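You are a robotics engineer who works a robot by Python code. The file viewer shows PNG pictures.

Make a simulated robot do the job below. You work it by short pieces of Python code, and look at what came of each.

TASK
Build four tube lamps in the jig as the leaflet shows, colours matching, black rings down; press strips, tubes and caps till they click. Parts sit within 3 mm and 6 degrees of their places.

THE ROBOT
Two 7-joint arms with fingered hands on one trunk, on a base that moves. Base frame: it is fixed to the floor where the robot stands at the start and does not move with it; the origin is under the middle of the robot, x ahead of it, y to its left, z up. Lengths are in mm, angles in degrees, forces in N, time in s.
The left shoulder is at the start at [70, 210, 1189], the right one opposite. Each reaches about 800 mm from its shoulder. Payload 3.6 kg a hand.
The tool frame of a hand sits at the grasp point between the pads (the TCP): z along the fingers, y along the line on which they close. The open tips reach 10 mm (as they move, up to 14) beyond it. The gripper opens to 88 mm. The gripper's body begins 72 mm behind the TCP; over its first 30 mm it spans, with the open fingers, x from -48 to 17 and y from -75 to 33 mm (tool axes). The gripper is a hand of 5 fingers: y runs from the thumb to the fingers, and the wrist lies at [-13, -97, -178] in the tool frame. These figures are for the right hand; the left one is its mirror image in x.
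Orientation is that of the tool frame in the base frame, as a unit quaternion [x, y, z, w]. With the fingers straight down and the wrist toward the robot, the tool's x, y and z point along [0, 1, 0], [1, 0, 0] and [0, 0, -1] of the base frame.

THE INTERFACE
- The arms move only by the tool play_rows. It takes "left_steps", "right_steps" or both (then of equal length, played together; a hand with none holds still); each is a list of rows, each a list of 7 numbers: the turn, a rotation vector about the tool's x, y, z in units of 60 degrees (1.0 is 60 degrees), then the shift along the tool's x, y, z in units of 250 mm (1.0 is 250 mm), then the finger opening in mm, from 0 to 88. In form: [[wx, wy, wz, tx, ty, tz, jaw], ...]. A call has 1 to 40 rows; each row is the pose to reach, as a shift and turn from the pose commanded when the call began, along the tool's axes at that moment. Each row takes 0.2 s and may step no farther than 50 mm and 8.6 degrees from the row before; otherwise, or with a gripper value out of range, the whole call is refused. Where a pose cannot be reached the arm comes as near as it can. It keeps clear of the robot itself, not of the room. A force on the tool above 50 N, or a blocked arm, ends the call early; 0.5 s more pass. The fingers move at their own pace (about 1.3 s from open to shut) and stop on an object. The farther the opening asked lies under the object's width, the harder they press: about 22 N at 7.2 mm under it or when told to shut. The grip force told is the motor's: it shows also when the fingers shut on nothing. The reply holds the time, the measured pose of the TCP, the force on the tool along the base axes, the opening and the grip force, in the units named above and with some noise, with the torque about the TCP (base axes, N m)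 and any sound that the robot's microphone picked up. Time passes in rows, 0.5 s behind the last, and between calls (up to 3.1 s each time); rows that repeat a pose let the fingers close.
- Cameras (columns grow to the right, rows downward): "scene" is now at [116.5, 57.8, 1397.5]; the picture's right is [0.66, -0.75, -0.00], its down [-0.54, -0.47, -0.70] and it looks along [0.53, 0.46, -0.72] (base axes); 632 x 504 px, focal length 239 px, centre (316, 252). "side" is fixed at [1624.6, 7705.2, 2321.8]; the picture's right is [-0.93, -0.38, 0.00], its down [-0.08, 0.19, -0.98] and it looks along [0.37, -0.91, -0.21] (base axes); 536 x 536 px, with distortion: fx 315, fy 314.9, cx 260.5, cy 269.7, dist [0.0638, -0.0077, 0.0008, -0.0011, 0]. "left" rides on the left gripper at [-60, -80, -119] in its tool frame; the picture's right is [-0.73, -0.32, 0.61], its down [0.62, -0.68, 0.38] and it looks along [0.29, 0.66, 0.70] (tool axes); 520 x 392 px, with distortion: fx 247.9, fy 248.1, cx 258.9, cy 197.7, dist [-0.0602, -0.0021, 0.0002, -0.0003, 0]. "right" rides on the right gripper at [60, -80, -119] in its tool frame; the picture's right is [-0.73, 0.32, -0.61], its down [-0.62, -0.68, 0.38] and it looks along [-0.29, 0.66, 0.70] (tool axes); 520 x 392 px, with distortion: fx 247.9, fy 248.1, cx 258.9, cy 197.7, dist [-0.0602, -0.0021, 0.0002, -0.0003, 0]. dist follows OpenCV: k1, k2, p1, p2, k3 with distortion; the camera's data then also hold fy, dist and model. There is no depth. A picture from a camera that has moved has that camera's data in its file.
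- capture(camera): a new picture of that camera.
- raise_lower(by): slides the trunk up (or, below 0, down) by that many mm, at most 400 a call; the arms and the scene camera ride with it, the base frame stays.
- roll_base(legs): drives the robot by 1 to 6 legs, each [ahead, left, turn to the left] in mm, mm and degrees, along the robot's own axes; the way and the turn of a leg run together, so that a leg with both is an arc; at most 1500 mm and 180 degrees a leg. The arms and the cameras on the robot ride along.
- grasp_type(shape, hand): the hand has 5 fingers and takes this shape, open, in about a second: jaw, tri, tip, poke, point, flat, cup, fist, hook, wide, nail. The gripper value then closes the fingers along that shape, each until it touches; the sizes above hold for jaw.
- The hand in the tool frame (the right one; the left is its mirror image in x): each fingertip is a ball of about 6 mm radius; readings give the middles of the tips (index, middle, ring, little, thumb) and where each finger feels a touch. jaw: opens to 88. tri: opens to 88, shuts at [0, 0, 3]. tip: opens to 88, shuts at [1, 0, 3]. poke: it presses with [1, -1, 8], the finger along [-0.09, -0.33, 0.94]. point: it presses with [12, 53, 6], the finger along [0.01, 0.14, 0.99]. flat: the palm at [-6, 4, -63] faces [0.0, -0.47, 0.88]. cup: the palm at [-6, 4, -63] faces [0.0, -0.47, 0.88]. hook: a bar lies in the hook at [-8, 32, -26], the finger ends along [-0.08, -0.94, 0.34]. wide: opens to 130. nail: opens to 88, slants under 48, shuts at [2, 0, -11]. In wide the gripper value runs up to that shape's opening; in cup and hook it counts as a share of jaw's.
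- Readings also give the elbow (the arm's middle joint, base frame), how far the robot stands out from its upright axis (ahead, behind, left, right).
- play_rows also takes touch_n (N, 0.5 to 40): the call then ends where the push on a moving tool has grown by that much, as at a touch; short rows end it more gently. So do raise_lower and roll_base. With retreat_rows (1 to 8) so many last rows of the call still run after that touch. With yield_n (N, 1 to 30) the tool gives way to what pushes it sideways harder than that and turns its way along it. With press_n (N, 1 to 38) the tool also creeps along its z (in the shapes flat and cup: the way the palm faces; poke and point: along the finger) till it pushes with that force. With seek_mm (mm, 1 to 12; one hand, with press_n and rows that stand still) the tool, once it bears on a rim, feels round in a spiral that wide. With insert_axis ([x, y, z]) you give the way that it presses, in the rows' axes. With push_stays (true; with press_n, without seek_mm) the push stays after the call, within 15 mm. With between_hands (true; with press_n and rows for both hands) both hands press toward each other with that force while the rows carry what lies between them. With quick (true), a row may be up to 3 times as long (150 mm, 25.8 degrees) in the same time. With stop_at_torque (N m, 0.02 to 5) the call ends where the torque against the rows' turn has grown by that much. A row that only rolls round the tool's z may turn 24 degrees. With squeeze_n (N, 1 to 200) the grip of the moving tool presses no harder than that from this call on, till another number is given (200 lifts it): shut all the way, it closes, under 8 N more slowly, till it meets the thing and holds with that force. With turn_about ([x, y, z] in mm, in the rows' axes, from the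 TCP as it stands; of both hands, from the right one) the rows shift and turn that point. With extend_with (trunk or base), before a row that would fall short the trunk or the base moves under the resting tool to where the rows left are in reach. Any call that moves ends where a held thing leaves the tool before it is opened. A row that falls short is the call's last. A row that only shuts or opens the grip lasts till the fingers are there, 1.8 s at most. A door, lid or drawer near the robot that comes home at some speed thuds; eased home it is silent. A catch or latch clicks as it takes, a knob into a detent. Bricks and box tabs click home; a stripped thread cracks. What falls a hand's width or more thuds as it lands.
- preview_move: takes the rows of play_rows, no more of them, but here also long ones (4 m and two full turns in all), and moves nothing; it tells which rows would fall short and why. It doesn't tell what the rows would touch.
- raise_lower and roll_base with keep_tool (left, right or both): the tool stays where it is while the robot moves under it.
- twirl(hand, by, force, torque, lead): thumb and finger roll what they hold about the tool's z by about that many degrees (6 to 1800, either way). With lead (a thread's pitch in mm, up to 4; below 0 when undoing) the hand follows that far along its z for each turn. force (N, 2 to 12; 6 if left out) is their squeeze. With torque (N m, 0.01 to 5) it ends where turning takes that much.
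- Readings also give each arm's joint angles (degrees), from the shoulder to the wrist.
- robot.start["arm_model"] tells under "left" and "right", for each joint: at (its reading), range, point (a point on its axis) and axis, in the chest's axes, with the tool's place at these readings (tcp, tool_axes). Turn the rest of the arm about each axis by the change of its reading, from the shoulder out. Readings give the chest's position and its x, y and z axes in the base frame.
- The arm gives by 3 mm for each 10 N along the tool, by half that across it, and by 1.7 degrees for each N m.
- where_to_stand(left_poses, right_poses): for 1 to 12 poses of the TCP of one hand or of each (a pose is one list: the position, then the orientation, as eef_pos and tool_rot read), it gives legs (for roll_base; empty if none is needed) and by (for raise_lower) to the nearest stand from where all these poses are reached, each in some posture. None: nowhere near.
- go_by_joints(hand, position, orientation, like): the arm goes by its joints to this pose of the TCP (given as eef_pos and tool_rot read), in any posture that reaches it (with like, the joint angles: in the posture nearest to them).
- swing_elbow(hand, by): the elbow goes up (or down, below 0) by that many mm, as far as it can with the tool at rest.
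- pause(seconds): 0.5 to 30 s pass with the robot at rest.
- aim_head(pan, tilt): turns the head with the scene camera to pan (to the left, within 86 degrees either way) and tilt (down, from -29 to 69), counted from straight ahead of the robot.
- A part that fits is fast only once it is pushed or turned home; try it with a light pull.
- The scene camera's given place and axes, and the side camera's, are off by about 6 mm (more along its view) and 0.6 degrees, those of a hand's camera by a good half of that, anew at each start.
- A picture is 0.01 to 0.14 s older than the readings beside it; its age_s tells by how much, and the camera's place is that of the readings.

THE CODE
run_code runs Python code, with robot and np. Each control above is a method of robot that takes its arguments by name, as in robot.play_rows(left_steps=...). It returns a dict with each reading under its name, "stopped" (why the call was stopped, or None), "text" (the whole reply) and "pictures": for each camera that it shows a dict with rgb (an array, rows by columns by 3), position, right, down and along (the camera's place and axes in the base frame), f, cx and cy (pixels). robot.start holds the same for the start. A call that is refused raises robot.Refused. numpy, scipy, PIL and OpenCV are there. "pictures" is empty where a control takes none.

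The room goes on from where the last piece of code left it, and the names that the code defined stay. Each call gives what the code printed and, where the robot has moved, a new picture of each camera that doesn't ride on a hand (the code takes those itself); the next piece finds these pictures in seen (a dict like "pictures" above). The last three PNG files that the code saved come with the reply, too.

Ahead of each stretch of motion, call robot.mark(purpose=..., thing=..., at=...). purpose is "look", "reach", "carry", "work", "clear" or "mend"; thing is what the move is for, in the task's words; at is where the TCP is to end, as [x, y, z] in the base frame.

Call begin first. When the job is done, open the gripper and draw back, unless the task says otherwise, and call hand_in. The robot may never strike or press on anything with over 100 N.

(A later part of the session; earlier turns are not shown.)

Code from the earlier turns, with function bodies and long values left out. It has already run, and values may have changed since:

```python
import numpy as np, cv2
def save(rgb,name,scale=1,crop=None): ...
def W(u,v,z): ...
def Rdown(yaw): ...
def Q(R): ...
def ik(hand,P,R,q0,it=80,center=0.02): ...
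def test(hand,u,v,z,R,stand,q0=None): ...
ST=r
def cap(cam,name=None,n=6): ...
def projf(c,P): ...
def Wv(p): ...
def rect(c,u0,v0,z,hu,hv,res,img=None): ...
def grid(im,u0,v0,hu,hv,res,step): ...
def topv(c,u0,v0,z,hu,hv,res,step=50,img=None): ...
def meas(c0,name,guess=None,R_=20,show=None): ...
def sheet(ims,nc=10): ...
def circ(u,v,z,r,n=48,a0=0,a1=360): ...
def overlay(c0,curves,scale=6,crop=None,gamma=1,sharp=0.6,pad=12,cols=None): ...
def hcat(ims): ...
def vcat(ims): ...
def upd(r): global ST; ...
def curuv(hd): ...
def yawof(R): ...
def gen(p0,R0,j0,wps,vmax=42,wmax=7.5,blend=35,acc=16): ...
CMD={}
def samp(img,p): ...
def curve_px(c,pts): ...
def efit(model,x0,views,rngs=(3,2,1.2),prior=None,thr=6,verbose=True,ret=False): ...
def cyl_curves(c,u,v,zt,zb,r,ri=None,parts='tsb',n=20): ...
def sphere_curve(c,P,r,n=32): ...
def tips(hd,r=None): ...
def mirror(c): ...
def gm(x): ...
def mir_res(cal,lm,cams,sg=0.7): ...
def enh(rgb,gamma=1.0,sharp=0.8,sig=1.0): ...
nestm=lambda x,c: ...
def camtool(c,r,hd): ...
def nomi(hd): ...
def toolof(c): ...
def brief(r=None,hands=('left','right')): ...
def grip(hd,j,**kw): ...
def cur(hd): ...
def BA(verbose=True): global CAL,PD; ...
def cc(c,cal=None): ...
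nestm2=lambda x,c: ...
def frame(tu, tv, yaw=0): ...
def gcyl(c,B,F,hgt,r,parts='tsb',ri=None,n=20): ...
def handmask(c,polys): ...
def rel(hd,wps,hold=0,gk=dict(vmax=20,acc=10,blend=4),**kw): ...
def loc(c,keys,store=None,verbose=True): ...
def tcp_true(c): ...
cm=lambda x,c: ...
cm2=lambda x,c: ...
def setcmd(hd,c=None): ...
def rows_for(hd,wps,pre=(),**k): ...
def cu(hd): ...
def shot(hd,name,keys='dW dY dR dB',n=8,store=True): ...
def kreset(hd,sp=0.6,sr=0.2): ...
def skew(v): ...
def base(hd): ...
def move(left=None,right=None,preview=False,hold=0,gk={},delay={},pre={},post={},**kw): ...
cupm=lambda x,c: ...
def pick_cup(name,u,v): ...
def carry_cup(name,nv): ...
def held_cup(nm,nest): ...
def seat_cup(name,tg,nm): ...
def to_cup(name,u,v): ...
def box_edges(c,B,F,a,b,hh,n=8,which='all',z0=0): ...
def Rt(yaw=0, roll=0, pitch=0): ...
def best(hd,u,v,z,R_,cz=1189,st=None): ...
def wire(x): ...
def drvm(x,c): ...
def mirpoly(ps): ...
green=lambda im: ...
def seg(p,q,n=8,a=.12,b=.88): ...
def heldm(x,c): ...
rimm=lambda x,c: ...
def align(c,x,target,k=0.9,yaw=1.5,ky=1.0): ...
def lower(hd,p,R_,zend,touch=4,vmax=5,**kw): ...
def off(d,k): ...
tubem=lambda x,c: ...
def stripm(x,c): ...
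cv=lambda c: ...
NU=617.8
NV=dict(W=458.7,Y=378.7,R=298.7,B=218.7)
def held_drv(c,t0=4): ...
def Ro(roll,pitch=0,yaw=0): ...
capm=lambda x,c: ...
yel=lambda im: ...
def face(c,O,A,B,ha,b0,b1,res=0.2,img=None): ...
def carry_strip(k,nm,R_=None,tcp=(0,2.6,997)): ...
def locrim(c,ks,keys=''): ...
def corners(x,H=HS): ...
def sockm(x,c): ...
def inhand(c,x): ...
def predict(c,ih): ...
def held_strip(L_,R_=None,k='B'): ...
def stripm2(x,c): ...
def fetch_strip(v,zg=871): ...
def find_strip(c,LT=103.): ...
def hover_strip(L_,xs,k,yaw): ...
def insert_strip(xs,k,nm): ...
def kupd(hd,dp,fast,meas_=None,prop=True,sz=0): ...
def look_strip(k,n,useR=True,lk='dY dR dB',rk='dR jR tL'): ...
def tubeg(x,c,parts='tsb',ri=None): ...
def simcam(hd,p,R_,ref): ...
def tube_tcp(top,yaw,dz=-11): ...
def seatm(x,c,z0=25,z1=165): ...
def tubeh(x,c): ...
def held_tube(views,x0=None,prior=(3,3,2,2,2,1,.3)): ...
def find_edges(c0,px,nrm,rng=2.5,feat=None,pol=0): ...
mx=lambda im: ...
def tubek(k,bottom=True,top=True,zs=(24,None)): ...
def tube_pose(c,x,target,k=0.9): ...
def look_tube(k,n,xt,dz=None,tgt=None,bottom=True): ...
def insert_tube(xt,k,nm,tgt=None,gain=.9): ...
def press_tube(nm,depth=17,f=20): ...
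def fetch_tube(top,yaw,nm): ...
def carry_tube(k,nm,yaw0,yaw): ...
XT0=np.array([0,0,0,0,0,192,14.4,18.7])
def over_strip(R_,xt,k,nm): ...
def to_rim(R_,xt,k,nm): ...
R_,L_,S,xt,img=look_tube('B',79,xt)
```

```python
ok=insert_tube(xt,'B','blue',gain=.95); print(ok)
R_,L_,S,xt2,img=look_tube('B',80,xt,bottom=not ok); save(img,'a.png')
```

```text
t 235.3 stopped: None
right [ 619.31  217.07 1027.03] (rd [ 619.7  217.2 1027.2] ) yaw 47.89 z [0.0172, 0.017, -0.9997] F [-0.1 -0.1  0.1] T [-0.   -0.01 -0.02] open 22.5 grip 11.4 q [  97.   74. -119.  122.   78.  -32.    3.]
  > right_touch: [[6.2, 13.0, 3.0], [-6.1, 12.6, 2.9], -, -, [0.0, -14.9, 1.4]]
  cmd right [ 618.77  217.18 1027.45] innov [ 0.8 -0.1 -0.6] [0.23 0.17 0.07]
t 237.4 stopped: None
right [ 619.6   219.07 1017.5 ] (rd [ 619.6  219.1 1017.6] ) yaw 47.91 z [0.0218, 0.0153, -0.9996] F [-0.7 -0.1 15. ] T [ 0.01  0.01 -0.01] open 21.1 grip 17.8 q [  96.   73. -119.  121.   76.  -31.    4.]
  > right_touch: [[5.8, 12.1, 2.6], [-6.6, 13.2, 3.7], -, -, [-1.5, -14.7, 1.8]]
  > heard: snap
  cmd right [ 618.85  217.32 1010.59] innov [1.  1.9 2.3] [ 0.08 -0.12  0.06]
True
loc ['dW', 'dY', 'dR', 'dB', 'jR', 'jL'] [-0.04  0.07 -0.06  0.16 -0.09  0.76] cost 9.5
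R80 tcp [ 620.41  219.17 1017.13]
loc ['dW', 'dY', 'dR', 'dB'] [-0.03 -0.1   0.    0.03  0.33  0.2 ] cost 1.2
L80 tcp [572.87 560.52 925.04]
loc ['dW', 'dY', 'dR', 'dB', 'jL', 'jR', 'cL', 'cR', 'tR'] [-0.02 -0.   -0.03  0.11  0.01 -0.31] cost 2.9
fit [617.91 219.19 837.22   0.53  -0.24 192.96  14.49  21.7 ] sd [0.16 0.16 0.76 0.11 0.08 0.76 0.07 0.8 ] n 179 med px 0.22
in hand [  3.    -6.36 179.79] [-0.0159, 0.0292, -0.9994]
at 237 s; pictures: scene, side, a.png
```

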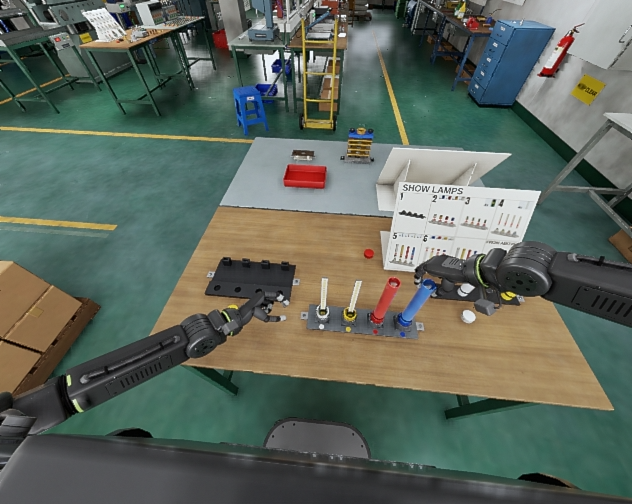

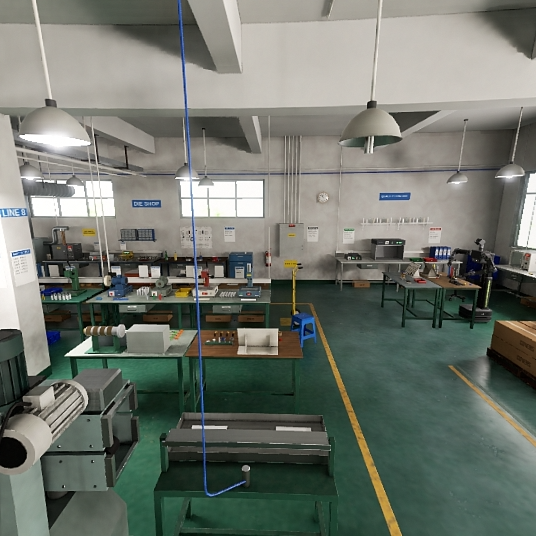

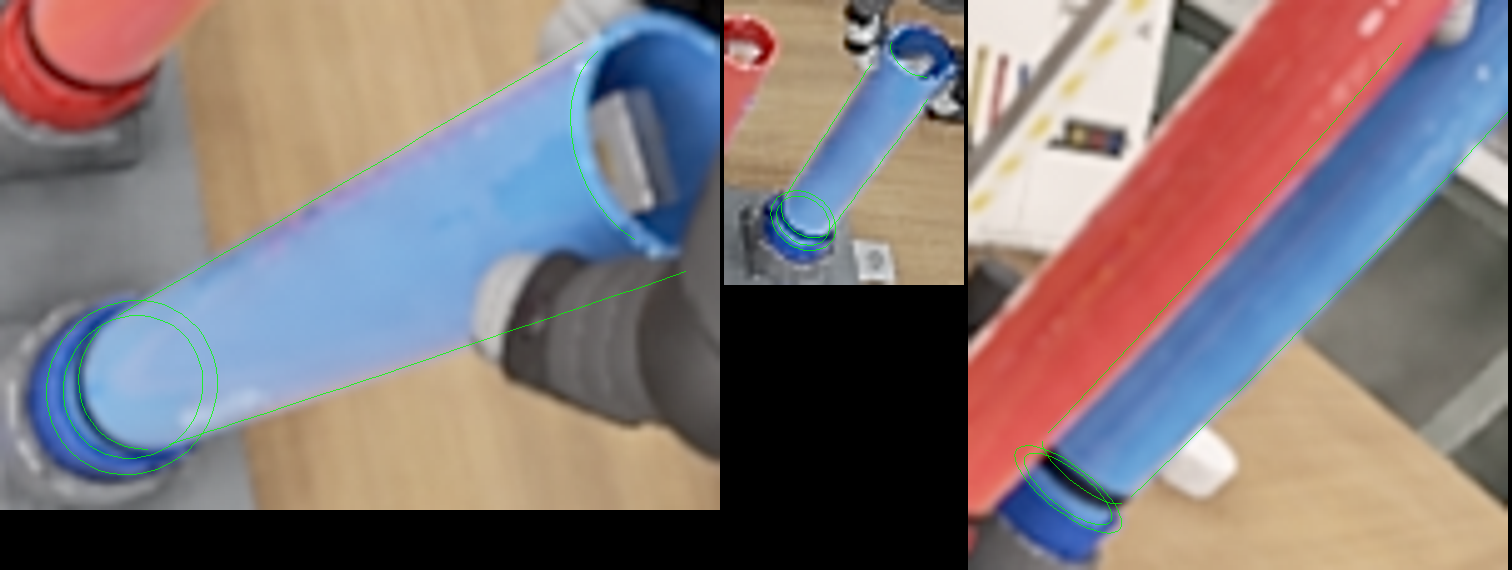

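```python
def carry_tube(k,nm,yaw0,yaw):
    pr=cu('right'); Rr=CMD['right'][1]; tgt=tube_tcp((NU+.8,NV[k]+.6,1232),yaw); G=Rdown(yaw); Ri=lambda f:Rdown(yaw0+f*(yaw-yaw0))
    robot.mark(purpose="carry",thing="%s tube to the %s lamp"%(nm,nm),at=W(*tgt).tolist())
    mv=dict(right=[(pr+[0,0,75],Rr,None),((pr[0]-52,pr[1]+22,1150),Ri(.1),None),((680,pr[1]+190,1226),Ri(.4),None),((664,NV[k]-65,1228),Ri(.87),None),(tgt,G,None)],gk=dict(blend=[30,45,60,35],acc=11))
    if 'every row is in reach' not in move(**mv,preview=True)['text']: return False
    move(**mv,hold=1); return True
ok=fetch_tube((748.6,-135.8,999),0,'yellow')
t=ST['right_touch']; print(t)
if ok and 19<ST['right_opening']<28:
    ok=carry_tube('Y','yellow',0,52)
    TH_=(np.array([0,-1.,181]),np.array([0,0,-1.]))
    R_,L_,S,xt,img=look_tube('Y',81,XT0); save(img,'a.png')
```

```text
15 rows; every row is in reach
right 
t 243.6 stopped: None
right [ 747.03 -136.17 1008.72] (rd [ 745.8 -136.2 1008.4] ) yaw -0.10 z [-0.0029, 0.0004, -1.0] F [-0.4 -0.1  0. ] T [-0.   -0.01  0.  ] open 44.4 grip 0.0 q [  83.   67. -107.   51.  120.  -36.  -28.]
  cmd right [ 747.18 -136.14 1008.17] innov [-0.3 -0.1  0.7] [ 0.02  0.17 -0.1 ]
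left to go [  0.2    0.06 -20.44]
t 246.2 stopped: None
right [ 747.28 -136.33  987.32] (rd [ 747.4 -137.   987.2] ) yaw -0.11 z [-0.0019, 0.0009, -1.0] F [ 0.1 -0.3 -0.3] T [-0.01  0.03 -0.01] open 25.0 grip 10.6 q [  82.   65. -110.   49.  127.  -34.  -32.]
  > right_touch: [[6.3, 13.8, 2.2], [-5.4, 12.9, 2.9], -, -, [0.7, -14.8, 1.8]]
  cmd right [ 747.25 -136.23  987.57] innov [-0.  -0.2 -0.7] [ 0.05  0.11 -0.11]
[[6.7, 18.0, 2.7], [-7.6, 16.7, 2.9], [-21.0, -6.6, -50.5], [-29.5, -7.5, -55.5], [-0.1, -19.2, 2.0]]
[[6.3, 13.8, 2.2], [-5.4, 12.9, 2.9], None, None, [0.7, -14.8, 1.8]]
20 rows; every row is in reach
right 
t 251.7 stopped: None
right [ 619.13  378.85 1219.55] (rd [ 618.2  378.1 1219.7] ) yaw 52.11 z [-0.0006, -0.0025, -1.0] F [-0.6 -0.7 -0.5] T [-0.02  0.02  0.  ] open 24.3 grip 10.7 q [ 117.   48. -102.  122.   94.  -54.   26.]
  > right_touch: [[8.0, 14.4, 2.9], [-6.8, 13.4, 3.3], -, -, [0.4, -13.5, 2.2]]
  cmd right [ 618.52  378.8  1220.25] innov [ 1.1  0.3 -1.5] [-0.14  0.03  0.11]
loc ['dW', 'dY', 'dR', 'jL'] [-0.1  -0.04  0.03 -0.13  0.16 -0.27] cost 1.1
R81 tcp [ 619.66  379.11 1219.3 ]
loc ['dW', 'dY', 'dR', 'dB'] [ 0.04 -0.03 -0.02  0.15 -0.23  0.11] cost 1.4
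L81 tcp [574.45 559.61 923.04]
loc ['dW', 'dY', 'dR', 'dB', 'jL', 'jR', 'cL', 'cR', 'tR'] [-0.02  0.    0.    0.03 -0.01 -0.35] cost 2.2
fit [ 621.36  375.18 1039.17   -1.45    1.54  192.77   14.19   17.16] sd [0.11 0.12 0.09 0.09 0.06 0.39 0.05 0.1 ] n 216 med px 0.14
in hand [ -3.48  -1.28 180.14] [0.035, 0.0012, -0.9994]
at 252 s; pictures: scene, side
```

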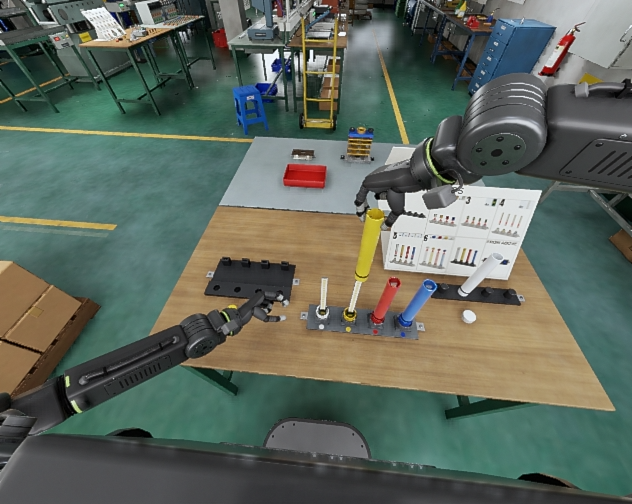

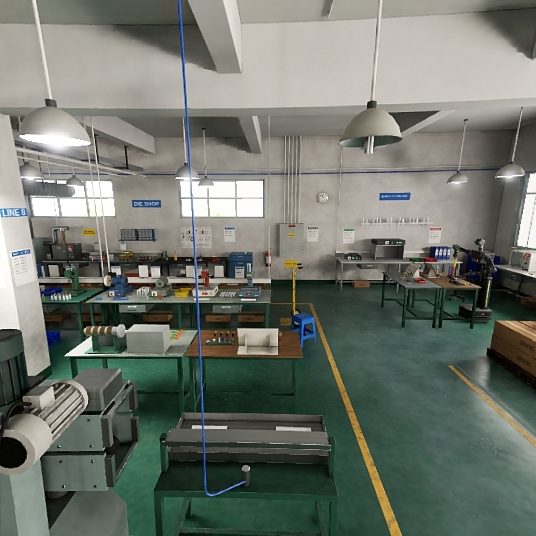

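```python
print(img.shape)
ok=over_strip(R_,xt,'Y','yellow')
R_,L_,S,xt,img=look_tube('Y',82,xt); save(img,'a.png'); print(img.shape)
```

```text
(1350, 2012, 3)
t 253.2 stopped: None
right [ 618.68  379.62 1198.96] (rd [ 618.3  379.3 1199.2] ) yaw 52.10 z [-0.0142, 0.0118, -0.9998] F [ 1.   0.6 -0.5] T [ 0.02 -0.03  0.  ] open 24.2 grip 10.2 q [ 114.   48. -103.  123.   91.  -52.   27.]
  > right_touch: [[6.2, 13.7, 3.2], [-6.4, 13.0, 3.5], -, -, [1.0, -14.2, 2.3]]
  cmd right [ 618.82  379.48 1199.26] innov [-0.6  0.5 -1.2] [-0.15 -0.29  0.09]
t 255.4 stopped: None
right [ 620.08  379.24 1053.1 ] (rd [ 620.1  379.5 1053.1] ) yaw 52.08 z [-0.0171, 0.0177, -0.9997] F [-0.7  0.6 -0.7] T [0.01 0.01 0.03] open 23.4 grip 10.9 q [  97.   47. -113.  123.   63.  -40.   38.]
  > right_touch: [[7.3, 14.6, 2.9], [-6.3, 13.3, 3.5], -, -, [0.6, -13.1, 2.9]]
  cmd right [ 619.44  379.22 1053.16] innov [ 0.8  0.1 -0.1] [ 0.18 -0.12  0.07]
loc ['dW', 'dY', 'dR', 'jL'] [ 0.01  0.01 -0.01 -0.17  0.06  0.48] cost 1.1
R82 tcp [ 620.24  379.16 1052.65]
loc ['dW', 'dY', 'dR', 'dB'] [ 0.04 -0.02 -0.01  0.1  -0.27  0.12] cost 0.8
L82 tcp [574.38 559.67 923.05]
loc ['dW', 'dY', 'dR', 'dB', 'jL', 'jR', 'cL', 'cR', 'tR'] [-0.02  0.01 -0.01  0.1   0.02 -0.22] cost 1.7
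fit [613.95 380.51 872.24   1.67  -0.05 191.6   14.49  18.23] sd [0.11 0.11 0.24 0.06 0.06 0.35 0.04 0.26] n 239 med px 0.17
in hand [  1.19  -3.26 180.49] [0.002, 0.0197, -0.9998]
(895, 1692, 3)
at 255 s; pictures: scene, side, a.png
```

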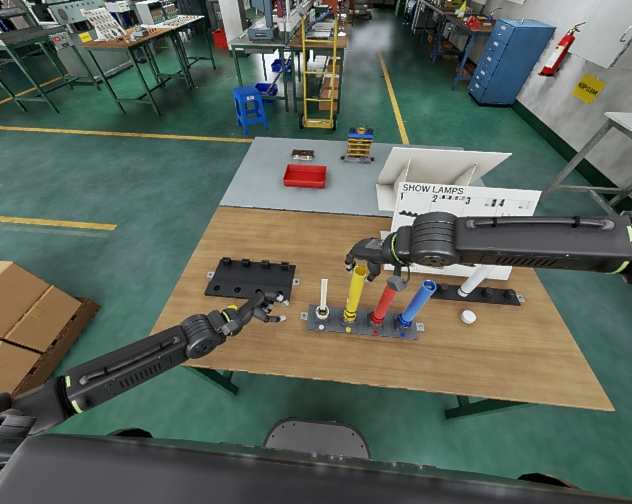

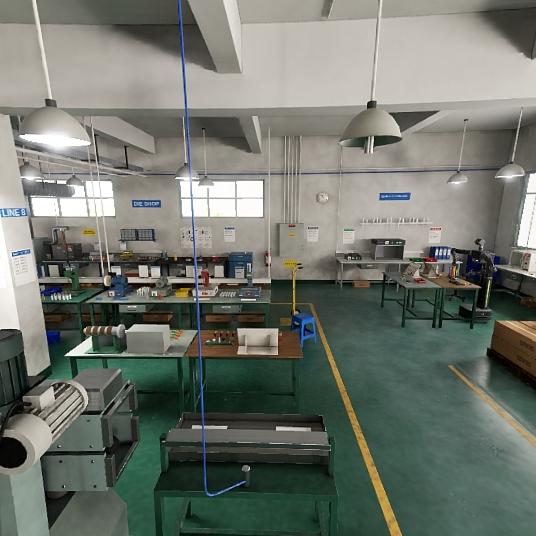

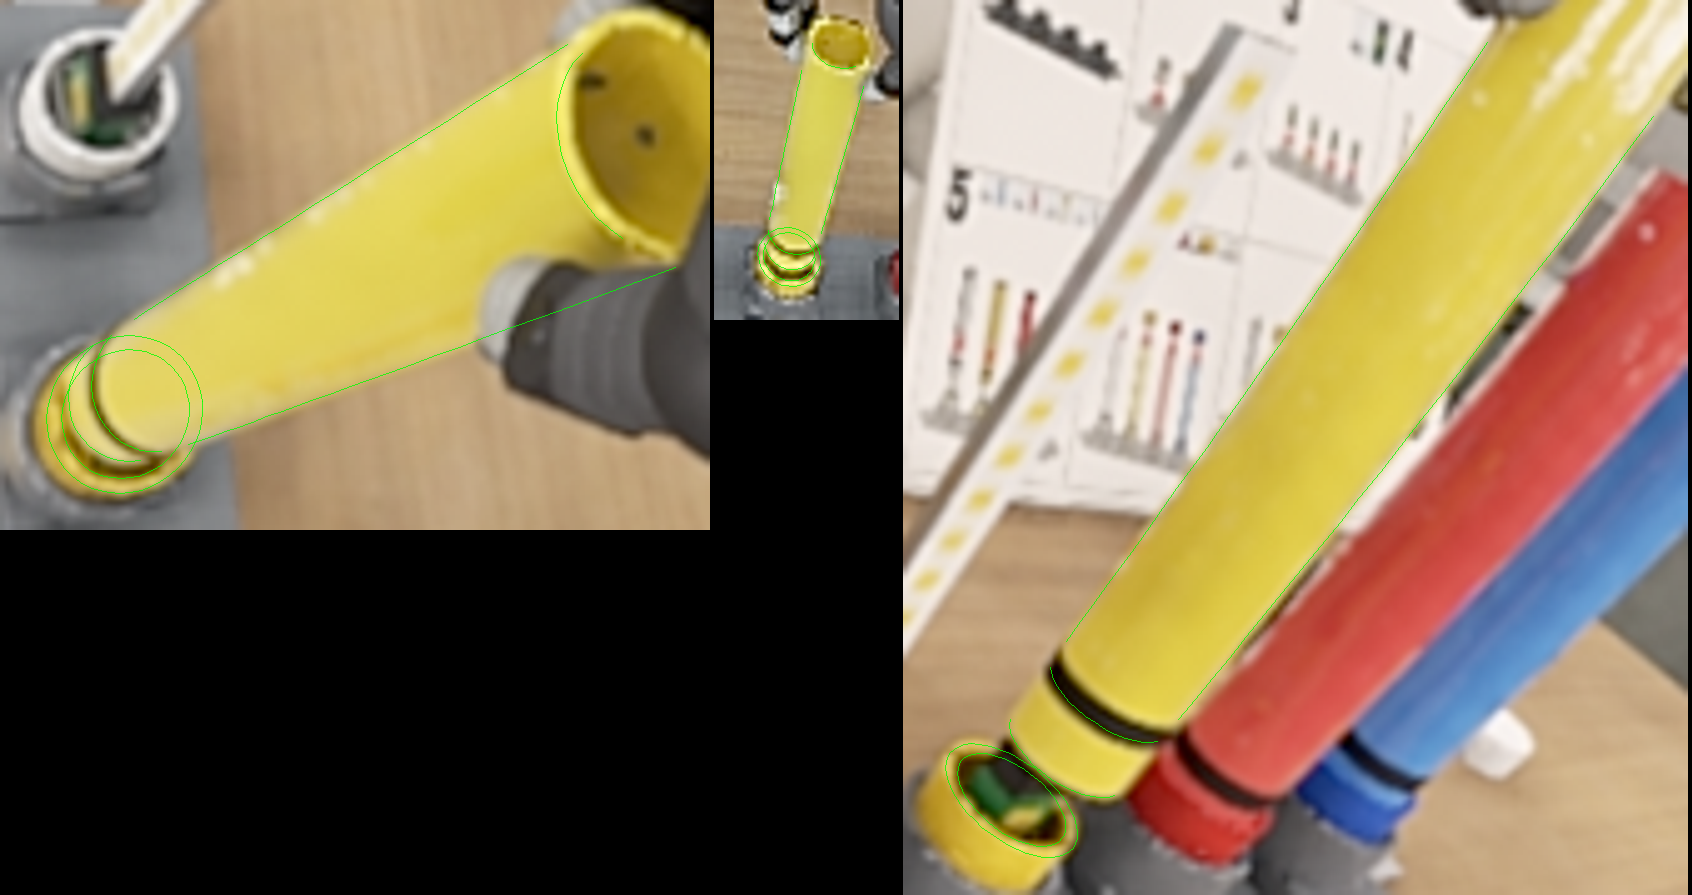

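```python
ok=to_rim(R_,xt,'Y','yellow')
R_,L_,S,xt,img=look_tube('Y',83,xt); save(img,'a.png')
```

```text
[ 0.17 -1.72 -3.15]
t 257.2 stopped: None
right [ 619.23  377.45 1035.03] (rd [ 618.8  378.2 1035. ] ) yaw 52.12 z [0.0054, 0.019, -0.9998] F [ 0.3  0.4 -0.3] T [-0.04 -0.01 -0.02] open 22.4 grip 11.6 q [  94.   47. -113.  123.   57.  -39.   40.]
  > right_touch: [[7.3, 13.9, 2.8], [-6.7, 13.1, 3.1], -, -, [0.1, -14.3, 1.6]]
  cmd right [ 619.41  377.51 1034.23] innov [-0.4 -0.1  1.5] [ 0.11  0.04 -0.03]
loc ['dW', 'dY', 'dR', 'jL'] [ 0.   -0.01  0.03 -0.22 -0.06  0.18] cost 0.6
R83 tcp [ 619.61  376.92 1034.79]
loc ['dW', 'dY', 'dR', 'dB'] [ 0.05 -0.03 -0.02  0.09 -0.25  0.11] cost 1.1
L83 tcp [574.48 559.67 923.04]
loc ['dW', 'dY', 'dR', 'dB', 'jL', 'jR', 'cL', 'cR', 'tR'] [-0.02  0.   -0.02  0.06  0.02 -0.18] cost 2.0
fit [619.07 380.19 853.36  -0.08  -0.62 194.3   14.43  19.64] sd [0.11 0.12 0.2  0.06 0.06 0.3  0.04 0.29] n 242 med px 0.22
in hand [  0.94  -0.93 181.46] [0.0026, 0.0081, -1.0]
at 257 s; pictures: scene, side, a.png
```

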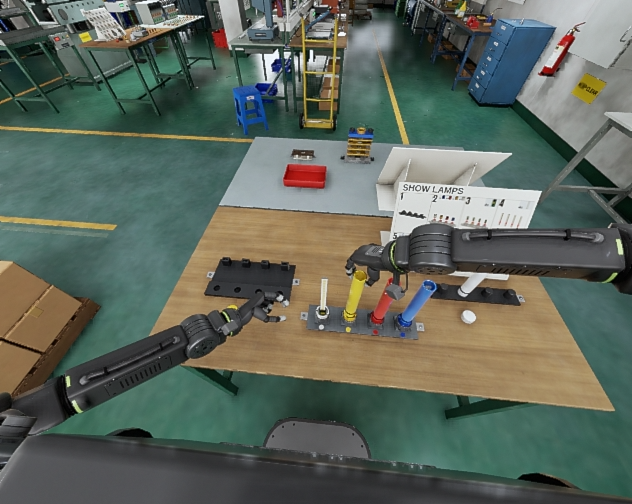

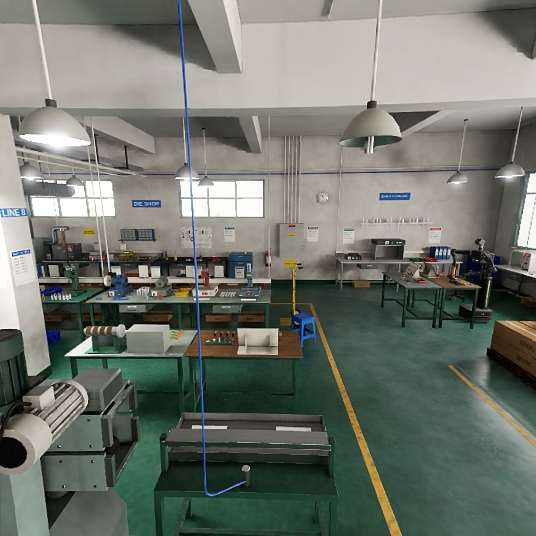

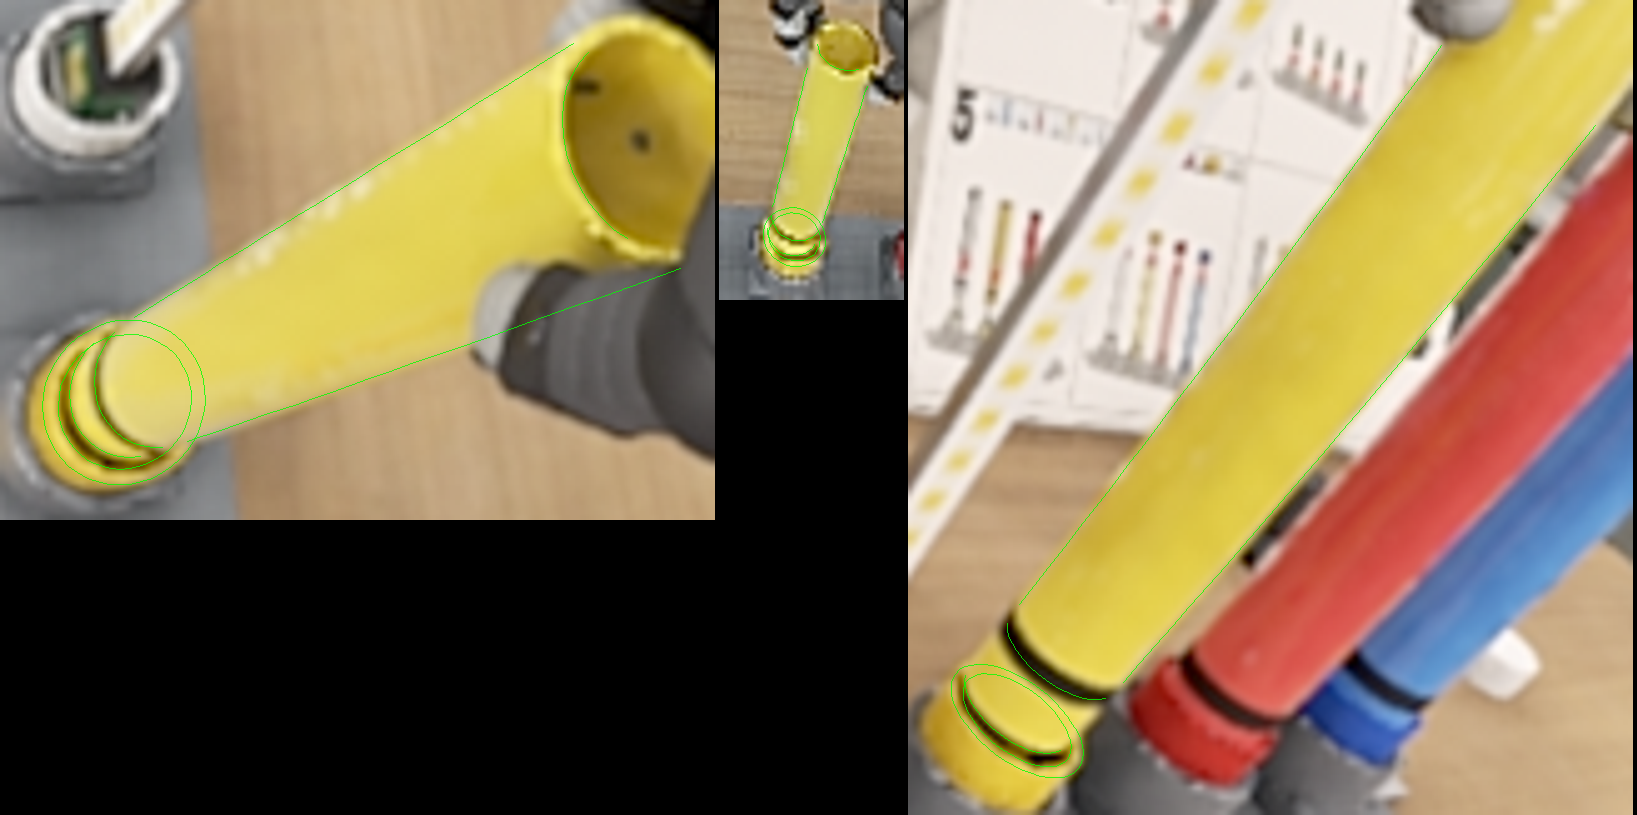

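```python
ok=insert_tube(xt,'Y','yellow',gain=.95); print(ok)
R_,L_,S,xt2,img=look_tube('Y',84,xt,bottom=not ok); save(img,'a.png')
```

```text
t 258.9 stopped: None
right [ 617.03  373.93 1028.88] (rd [ 616.3  373.2 1029.3] ) yaw 52.15 z [0.0054, 0.019, -0.9998] F [ 1.2  0.3 -0.9] T [ 0.03 -0.02  0.01] open 22.4 grip 10.9 q [  92.   48. -113.  123.   55.  -38.   40.]
  > right_touch: [[7.2, 14.0, 3.1], [-6.8, 12.0, 2.7], -, -, [-1.0, -14.1, 2.6]]
  cmd right [ 617.85  375.36 1028.21] innov [-1.3 -2.2  1. ] [0.08 0.02 0.01]
t 260.9 stopped: None
right [ 617.23  376.43 1017.51] (rd [ 616.4  375.5 1018.4] ) yaw 52.21 z [0.0095, 0.0231, -0.9997] F [ 1.3 -0.5 12.8] T [-0.01  0.   -0.02] open 20.3 grip 17.8 q [  90.   47. -113.  122.   53.  -38.   41.]
  > right_touch: [[7.2, 14.0, 2.8], [-6.1, 13.2, 4.2], -, -, [0.4, -14.8, 1.9]]
  > heard: snap
  cmd right [ 617.8   375.48 1011.36] innov [-1.   1.2  2.2] [ 0.31 -0.24  0.07]
True
loc ['dW', 'dY', 'dR', 'jL'] [-0.1  -0.    0.05  0.07  0.16 -0.59] cost 2.0
R84 tcp [ 617.71  376.74 1016.9 ]
loc ['dW', 'dY', 'dR', 'dB'] [-0.02 -0.19  0.03  0.12  0.33  0.5 ] cost 2.8
L84 tcp [572.95 560.58 925.1 ]
loc ['dW', 'dY', 'dR', 'dB', 'jL', 'jR', 'cL', 'cR', 'tR'] [-0.03  0.01 -0.01  0.03 -0.02 -0.32] cost 2.4
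fit [617.81 378.61 838.37  -0.45  -0.08 193.17  14.54  19.89] sd [0.15 0.17 0.76 0.07 0.07 0.81 0.05 0.73] n 207 med px 0.23
in hand [  0.06  -2.76 178.52] [0.0109, 0.0182, -0.9998]
at 261 s; pictures: scene, side, a.png
```

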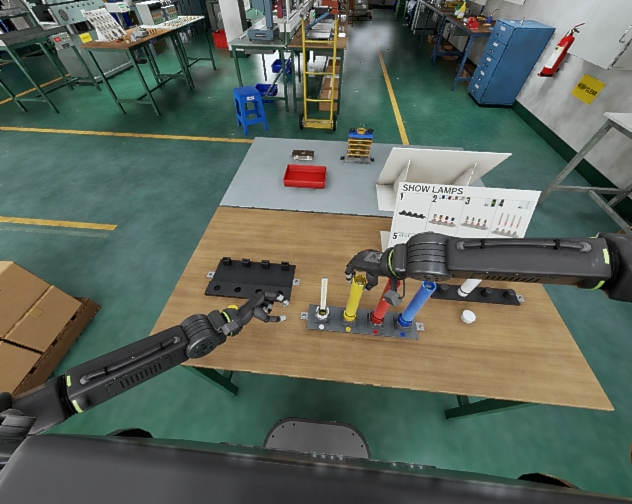

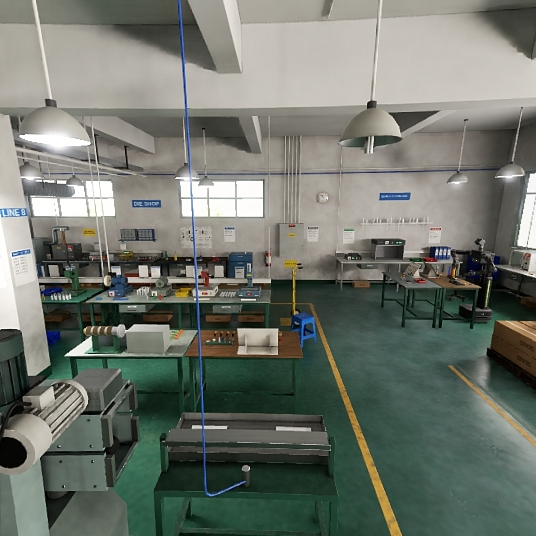

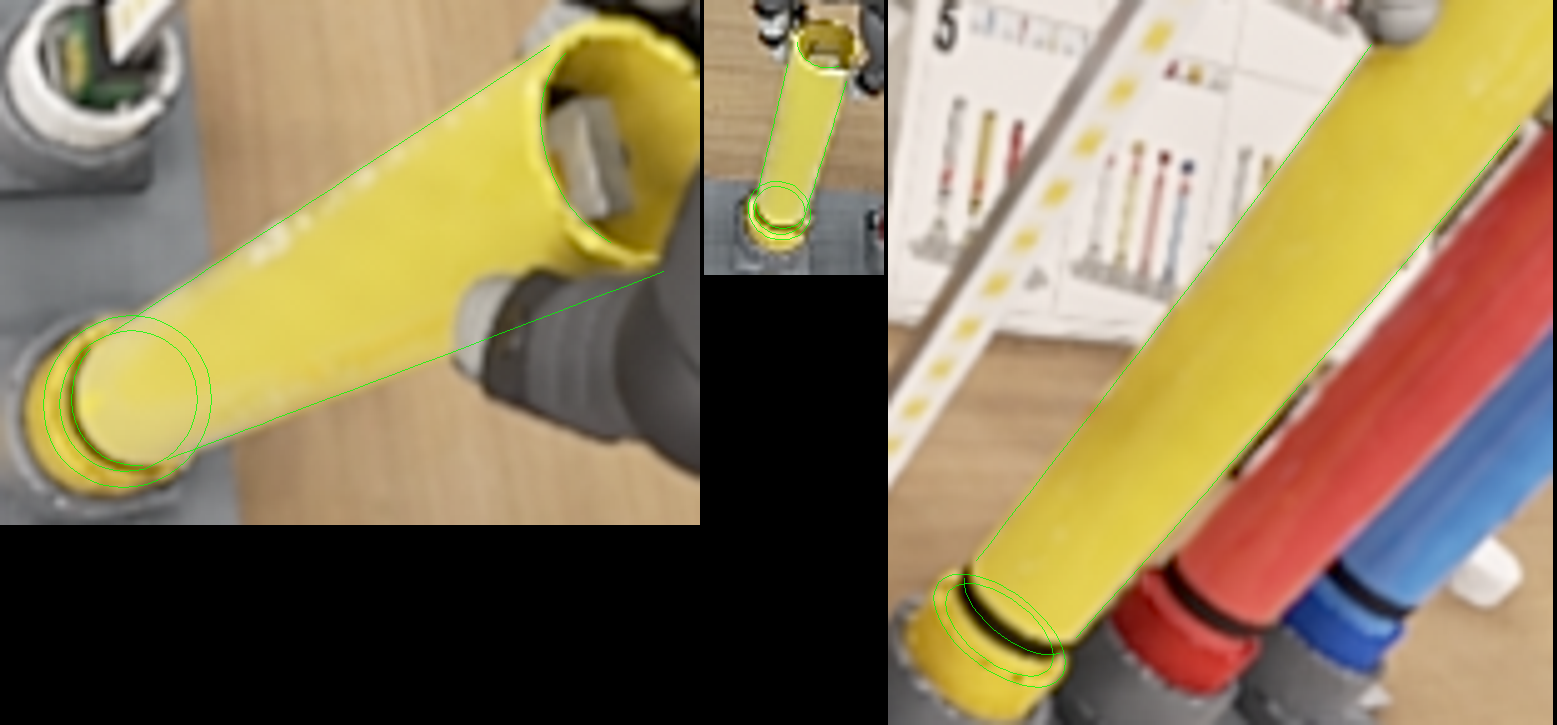

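```python
ok=fetch_tube((748.4,4.3,999),28,'white')
if ok and 19<ST['right_opening']<28:
    ok=carry_tube('W','white',28,62)
    TH_=(np.array([-2,-1.,181]),np.array([0.02,0,-1.]))
    R_,L_,S,xt,img=look_tube('W',85,XT0); save(img,'a.png',.75)
```

```text
16 rows; every row is in reach
right 
t 267.1 stopped: None
right [ 744.99    3.52 1009.4 ] (rd [ 744.9    3.2 1009.8] ) yaw 27.91 z [-0.0035, -0.0004, -1.0] F [ 0.3 -0.5 -0.4] T [0.02 0.02 0.  ] open 44.4 grip 0.0 q [  87.   68. -108.   72.  120.  -37.  -40.]
  cmd right [ 746.51    3.49 1008.4 ] innov [-2.2 -0.1  1.4] [-0.02  0.2  -0.09]
left to go [  1.46   0.07 -20.9 ]
t 269.8 stopped: None
right [747.37   2.43 988.78] (rd [747.4   1.7 988.4] ) yaw 27.96 z [-0.0028, -0.0016, -1.0] F [-0.  -0.3 -0.5] T [ 0.01 -0.01 -0.02] open 21.7 grip 11.3 q [  83.   66. -107.   70.  122.  -36.  -42.]
  > right_touch: [[5.7, 13.1, 3.5], [-7.0, 13.1, 2.6], -, -, [-1.1, -14.4, 1.6]]
  cmd right [747.27   2.9  988.5 ] innov [ 0.2 -1.1  0.8] [-0.09  0.16 -0.04]
[[8.1, 16.5, 3.7], [-8.2, 17.8, 2.6], [-21.4, -5.9, -51.0], [-29.4, -6.8, -55.9], [-0.5, -19.0, 2.3]]
19 rows; every row is in reach
right 
t 275.1 stopped: None
right [ 617.62  459.65 1220.  ] (rd [ 617.9  459.2 1220.2] ) yaw 62.06 z [0.0002, 0.0016, -1.0] F [-0.2  0.2  0. ] T [ 0.01  0.02 -0.04] open 22.5 grip 11.0 q [ 116.   34. -101.  114.   98.  -49.   22.]
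  > right_touch: [[6.4, 12.0, 3.1], [-6.9, 12.7, 3.0], -, -, [-2.2, -15.7, 1.8]]
  cmd right [ 617.91  458.93 1220.55] innov [-0.6  1.1 -1. ] [ 0.09 -0.01  0.06]
loc ['dW', 'dY', 'jL'] [-0.06  0.05 -0.02  0.12  0.24  0.12] cost 1.5
R85 tcp [ 617.7   459.76 1219.75]
loc ['dW', 'dY', 'dR', 'dB'] [-0.06 -0.09  0.02 -0.62  0.47 -0.13] cost 1.6
L85 tcp [574.46 560.   924.26]
loc ['dW', 'dY', 'dR', 'dB', 'jL', 'jR', 'cL', 'cR', 'tR'] [-0.02  0.01  0.    0.   -0.03 -0.27] cost 3.1
fit [ 618.15  461.06 1037.16    0.41   -0.67  194.03   14.86   17.72] sd [0.09 0.1  0.07 0.11 0.07 0.53 0.05 0.08] n 222 med px 0.15
in hand [  0.59   0.85 182.59] [-0.0138, -0.0043, -0.9999]
at 275 s; pictures: scene, side, a.png
```

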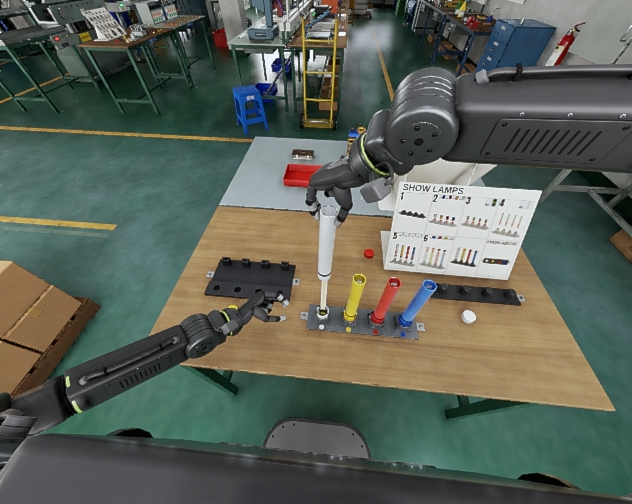

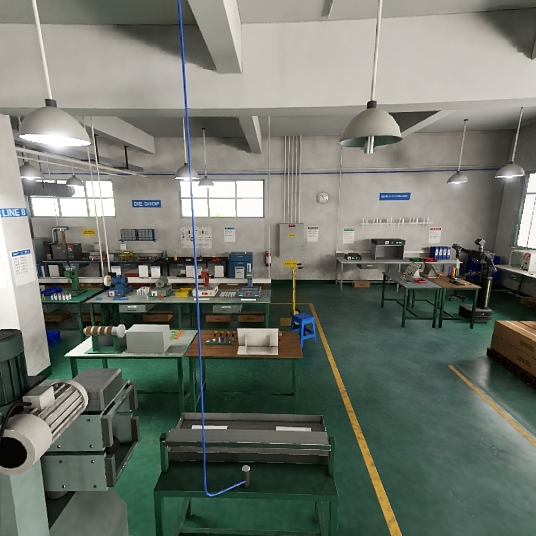

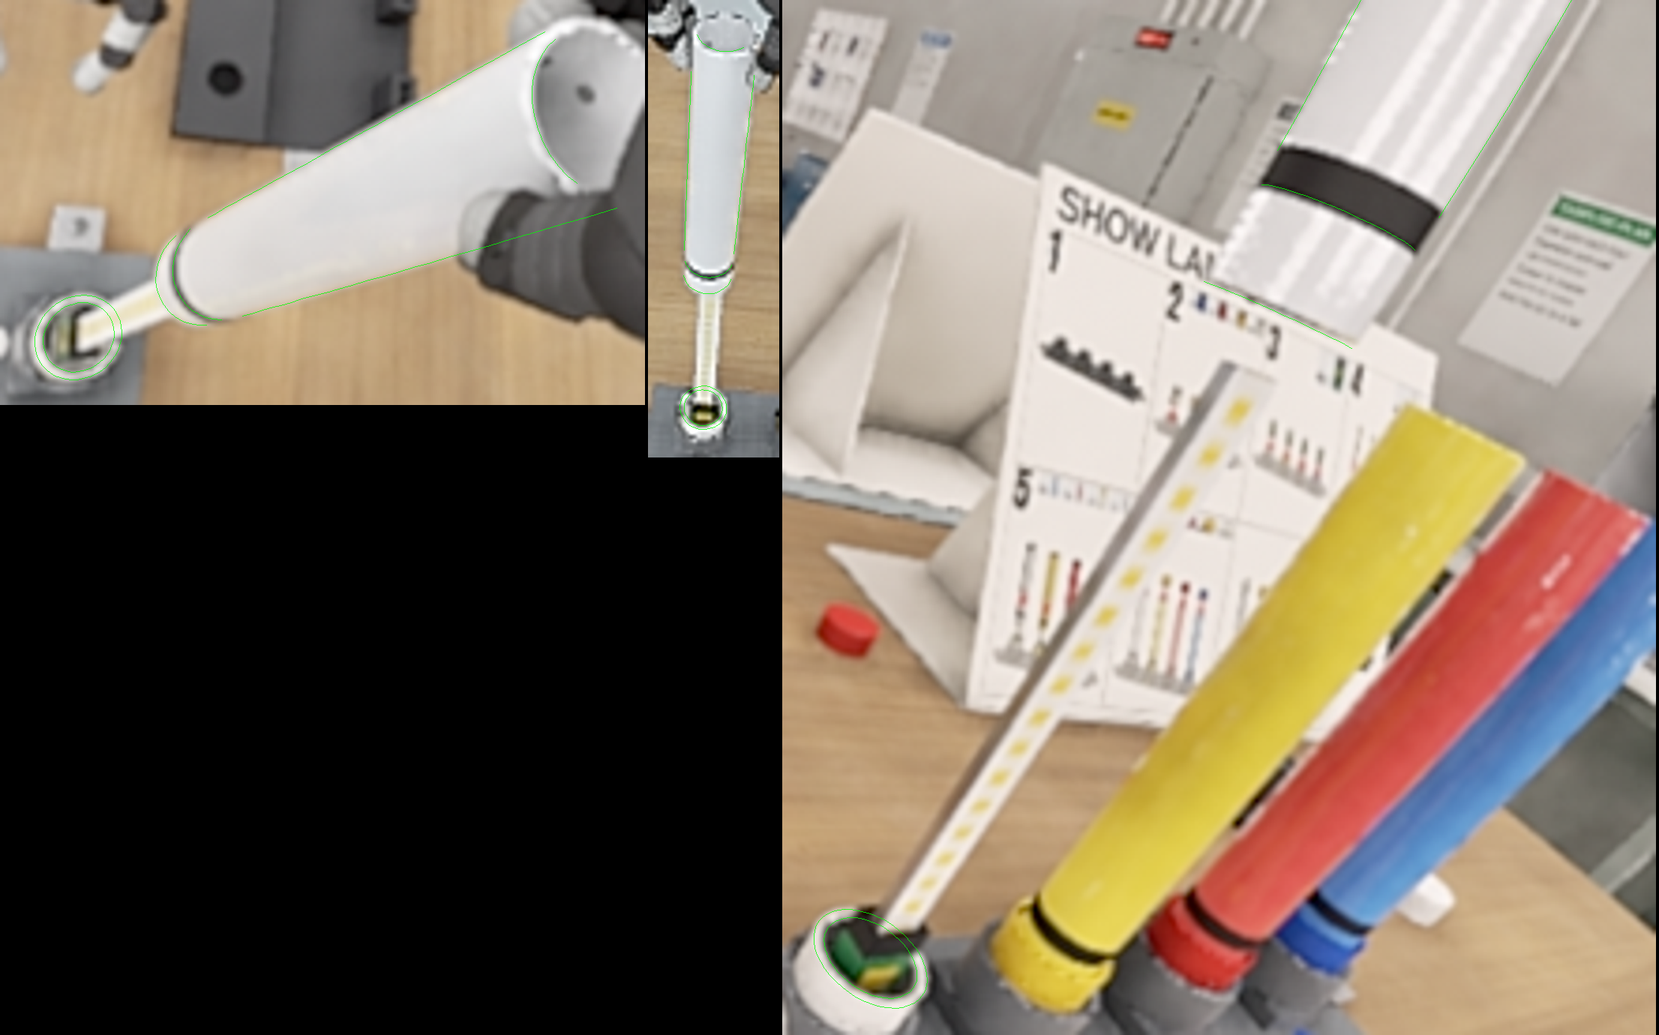

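```python
xt[2]+=1.2; TH_[0][2]-=1.2; xt[5]=192.8; xt[7]=19
ok=over_strip(R_,xt,'W','white')
R_,L_,S,xt,img=look_tube('W',86,xt); save(img,'a.png',.9)
```

```text
t 276.8 stopped: None
right [ 616.92  458.14 1200.87] (rd [ 616.9  458.4 1200.2] ) yaw 62.07 z [0.0095, -0.0082, -0.9999] F [ 0.5  0.3 -0.3] T [ 0.02 -0.01 -0.04] open 22.1 grip 10.5 q [ 114.   34. -103.  116.   94.  -48.   24.]
  > right_touch: [[6.0, 13.5, 3.2], [-7.1, 13.0, 2.2], -, -, [-1.4, -14.9, 3.2]]
  cmd right [ 616.91  458.29 1201.02] innov [-0.  -0.4 -0.5] [-0.08 -0.08  0.07]
t 279.3 stopped: None
right [ 617.22  459.37 1054.43] (rd [ 616.7  459.1 1054.9] ) yaw 62.05 z [0.0092, -0.0086, -0.9999] F [-0.5 -0.  -0.5] T [0.01 0.03 0.02] open 22.4 grip 11.0 q [  99.   31. -113.  116.   66.  -38.   36.]
  > right_touch: [[5.4, 12.9, 2.3], [-6.1, 14.4, 2.7], -, -, [-1.2, -15.1, 1.9]]
  cmd right [ 617.01  458.65 1054.38] innov [0.3 0.8 0. ] [-0.11 -0.06  0.05]
loc ['dW', 'dY', 'jL'] [-0.07  0.02  0.02  0.07  0.17 -0.11] cost 0.8
R86 tcp [ 617.85  459.26 1054.01]
loc ['dW', 'dY', 'dR', 'dB'] [-0.06 -0.09  0.02 -0.5   0.48 -0.08] cost 1.4
L86 tcp [574.5  559.97 924.16]
loc ['dW', 'dY', 'dR', 'dB', 'jL', 'jR', 'cL', 'cR', 'tR'] [-0.02  0.   -0.02  0.04 -0.04 -0.29] cost 2.2
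fit [617.05 458.67 873.01   0.53  -0.18 193.78  14.88  18.48] sd [0.09 0.08 0.18 0.06 0.05 0.31 0.04 0.22] n 251 med px 0.14
in hand [  2.69  -0.18 180.98] [-0.0221, -0.0024, -0.9998]
at 279 s; pictures: scene, side, a.png
```

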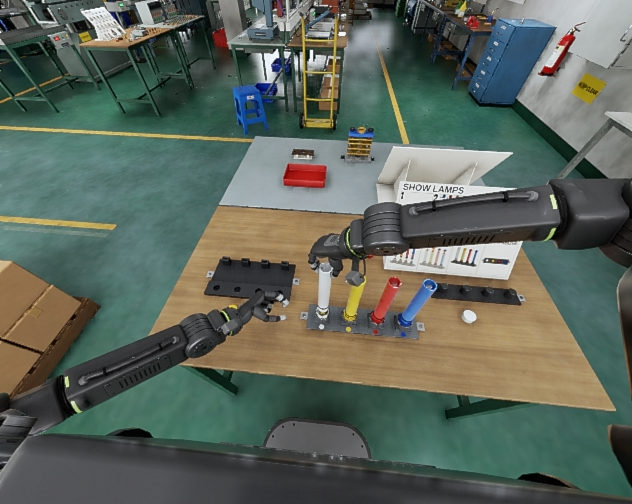

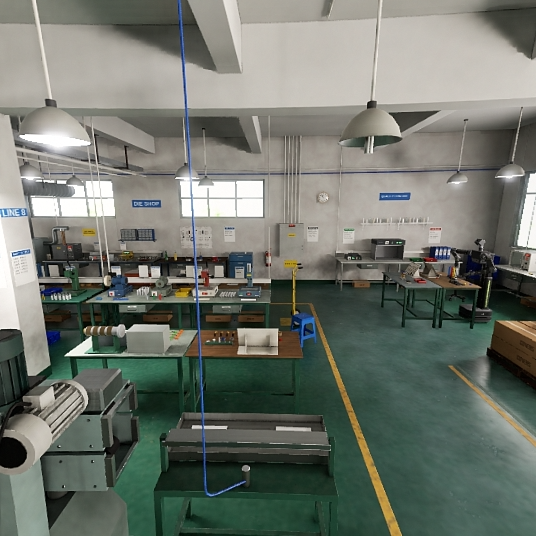

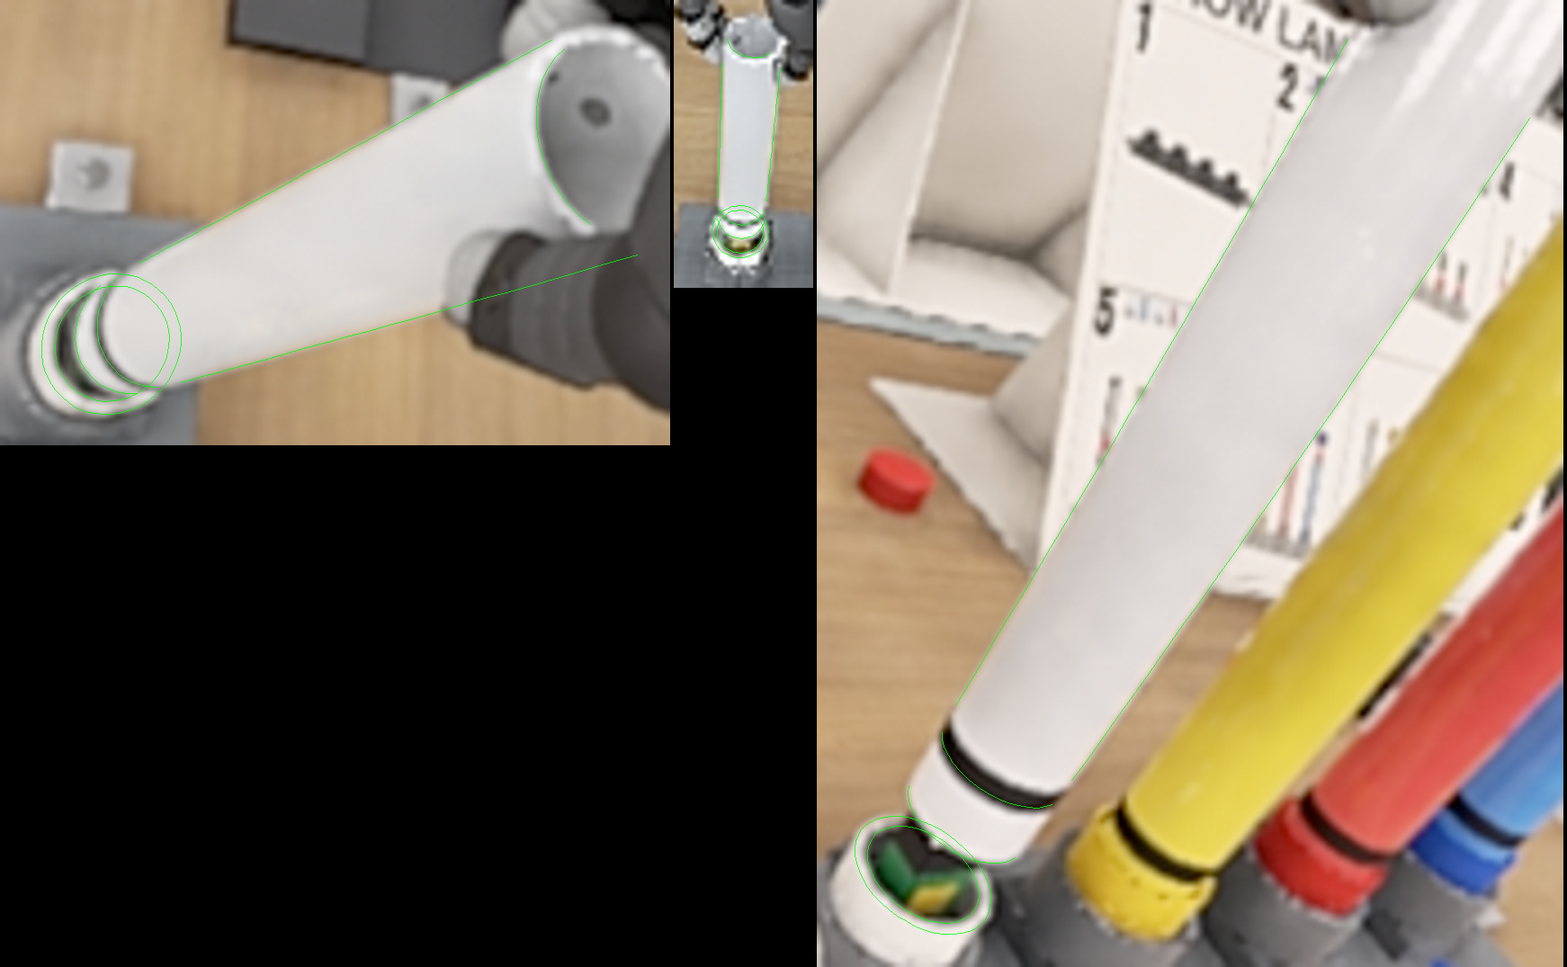

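```python
ok=to_rim(R_,xt,'W','white')
R_,L_,S,xt,img=look_tube('W',87,xt); save(img,'a.png',.9)
```

```text
[ 0.14  0.88 -3.89]
t 280.6 stopped: stopped in row 4 (right hand): the force on the tool changed by as much as was asked; the commanded pose now lies on the row's line, as far along as the tool got
right [ 618.52  459.89 1048.43] (rd [ 618.4  459.3 1048.4] ) yaw 61.98 z [0.0173, -0.0081, -0.9998] F [ 0.  -1.1  1.5] T [-0.    0.02 -0.03] open 22.4 grip 11.0 q [  98.   31. -113.  116.   64.  -38.   37.]
  > right_touch: [[6.0, 11.5, 3.0], [-7.1, 13.3, 3.5], -, -, [-0.2, -14.5, 2.8]]
  > stopped in row 4 (right hand): the force on the tool changed by as much as was asked; the commanded pose now lies on the row's line, as far along as the tool got
  cmd right [ 617.78  459.74 1048.48] innov [1.3 0.4 0.1] [ 0.21 -0.05  0.02]
loc ['dW', 'dY', 'jL'] [-0.08 -0.05  0.04 -0.45  0.25 -0.11] cost 1.5
R87 tcp [ 617.91  460.02 1048.25]
loc ['dW', 'dY', 'dR', 'dB'] [-0.05 -0.11 -0.01 -0.52  0.51 -0.09] cost 1.6
L87 tcp [574.31 559.98 924.27]
loc ['dW', 'dY', 'dR', 'dB', 'jL', 'jR', 'cL', 'cR', 'tR'] [-0.02  0.01 -0.01  0.08 -0.03 -0.29] cost 1.9
fit [619.27 460.82 866.79  -0.31  -0.52 194.52  14.9   18.5 ] sd [0.09 0.08 0.19 0.05 0.05 0.3  0.03 0.2 ] n 246 med px 0.15
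in hand [  2.57   1.41 181.45] [-0.0181, -0.0108, -0.9998]
at 281 s; pictures: scene, side, a.png
```

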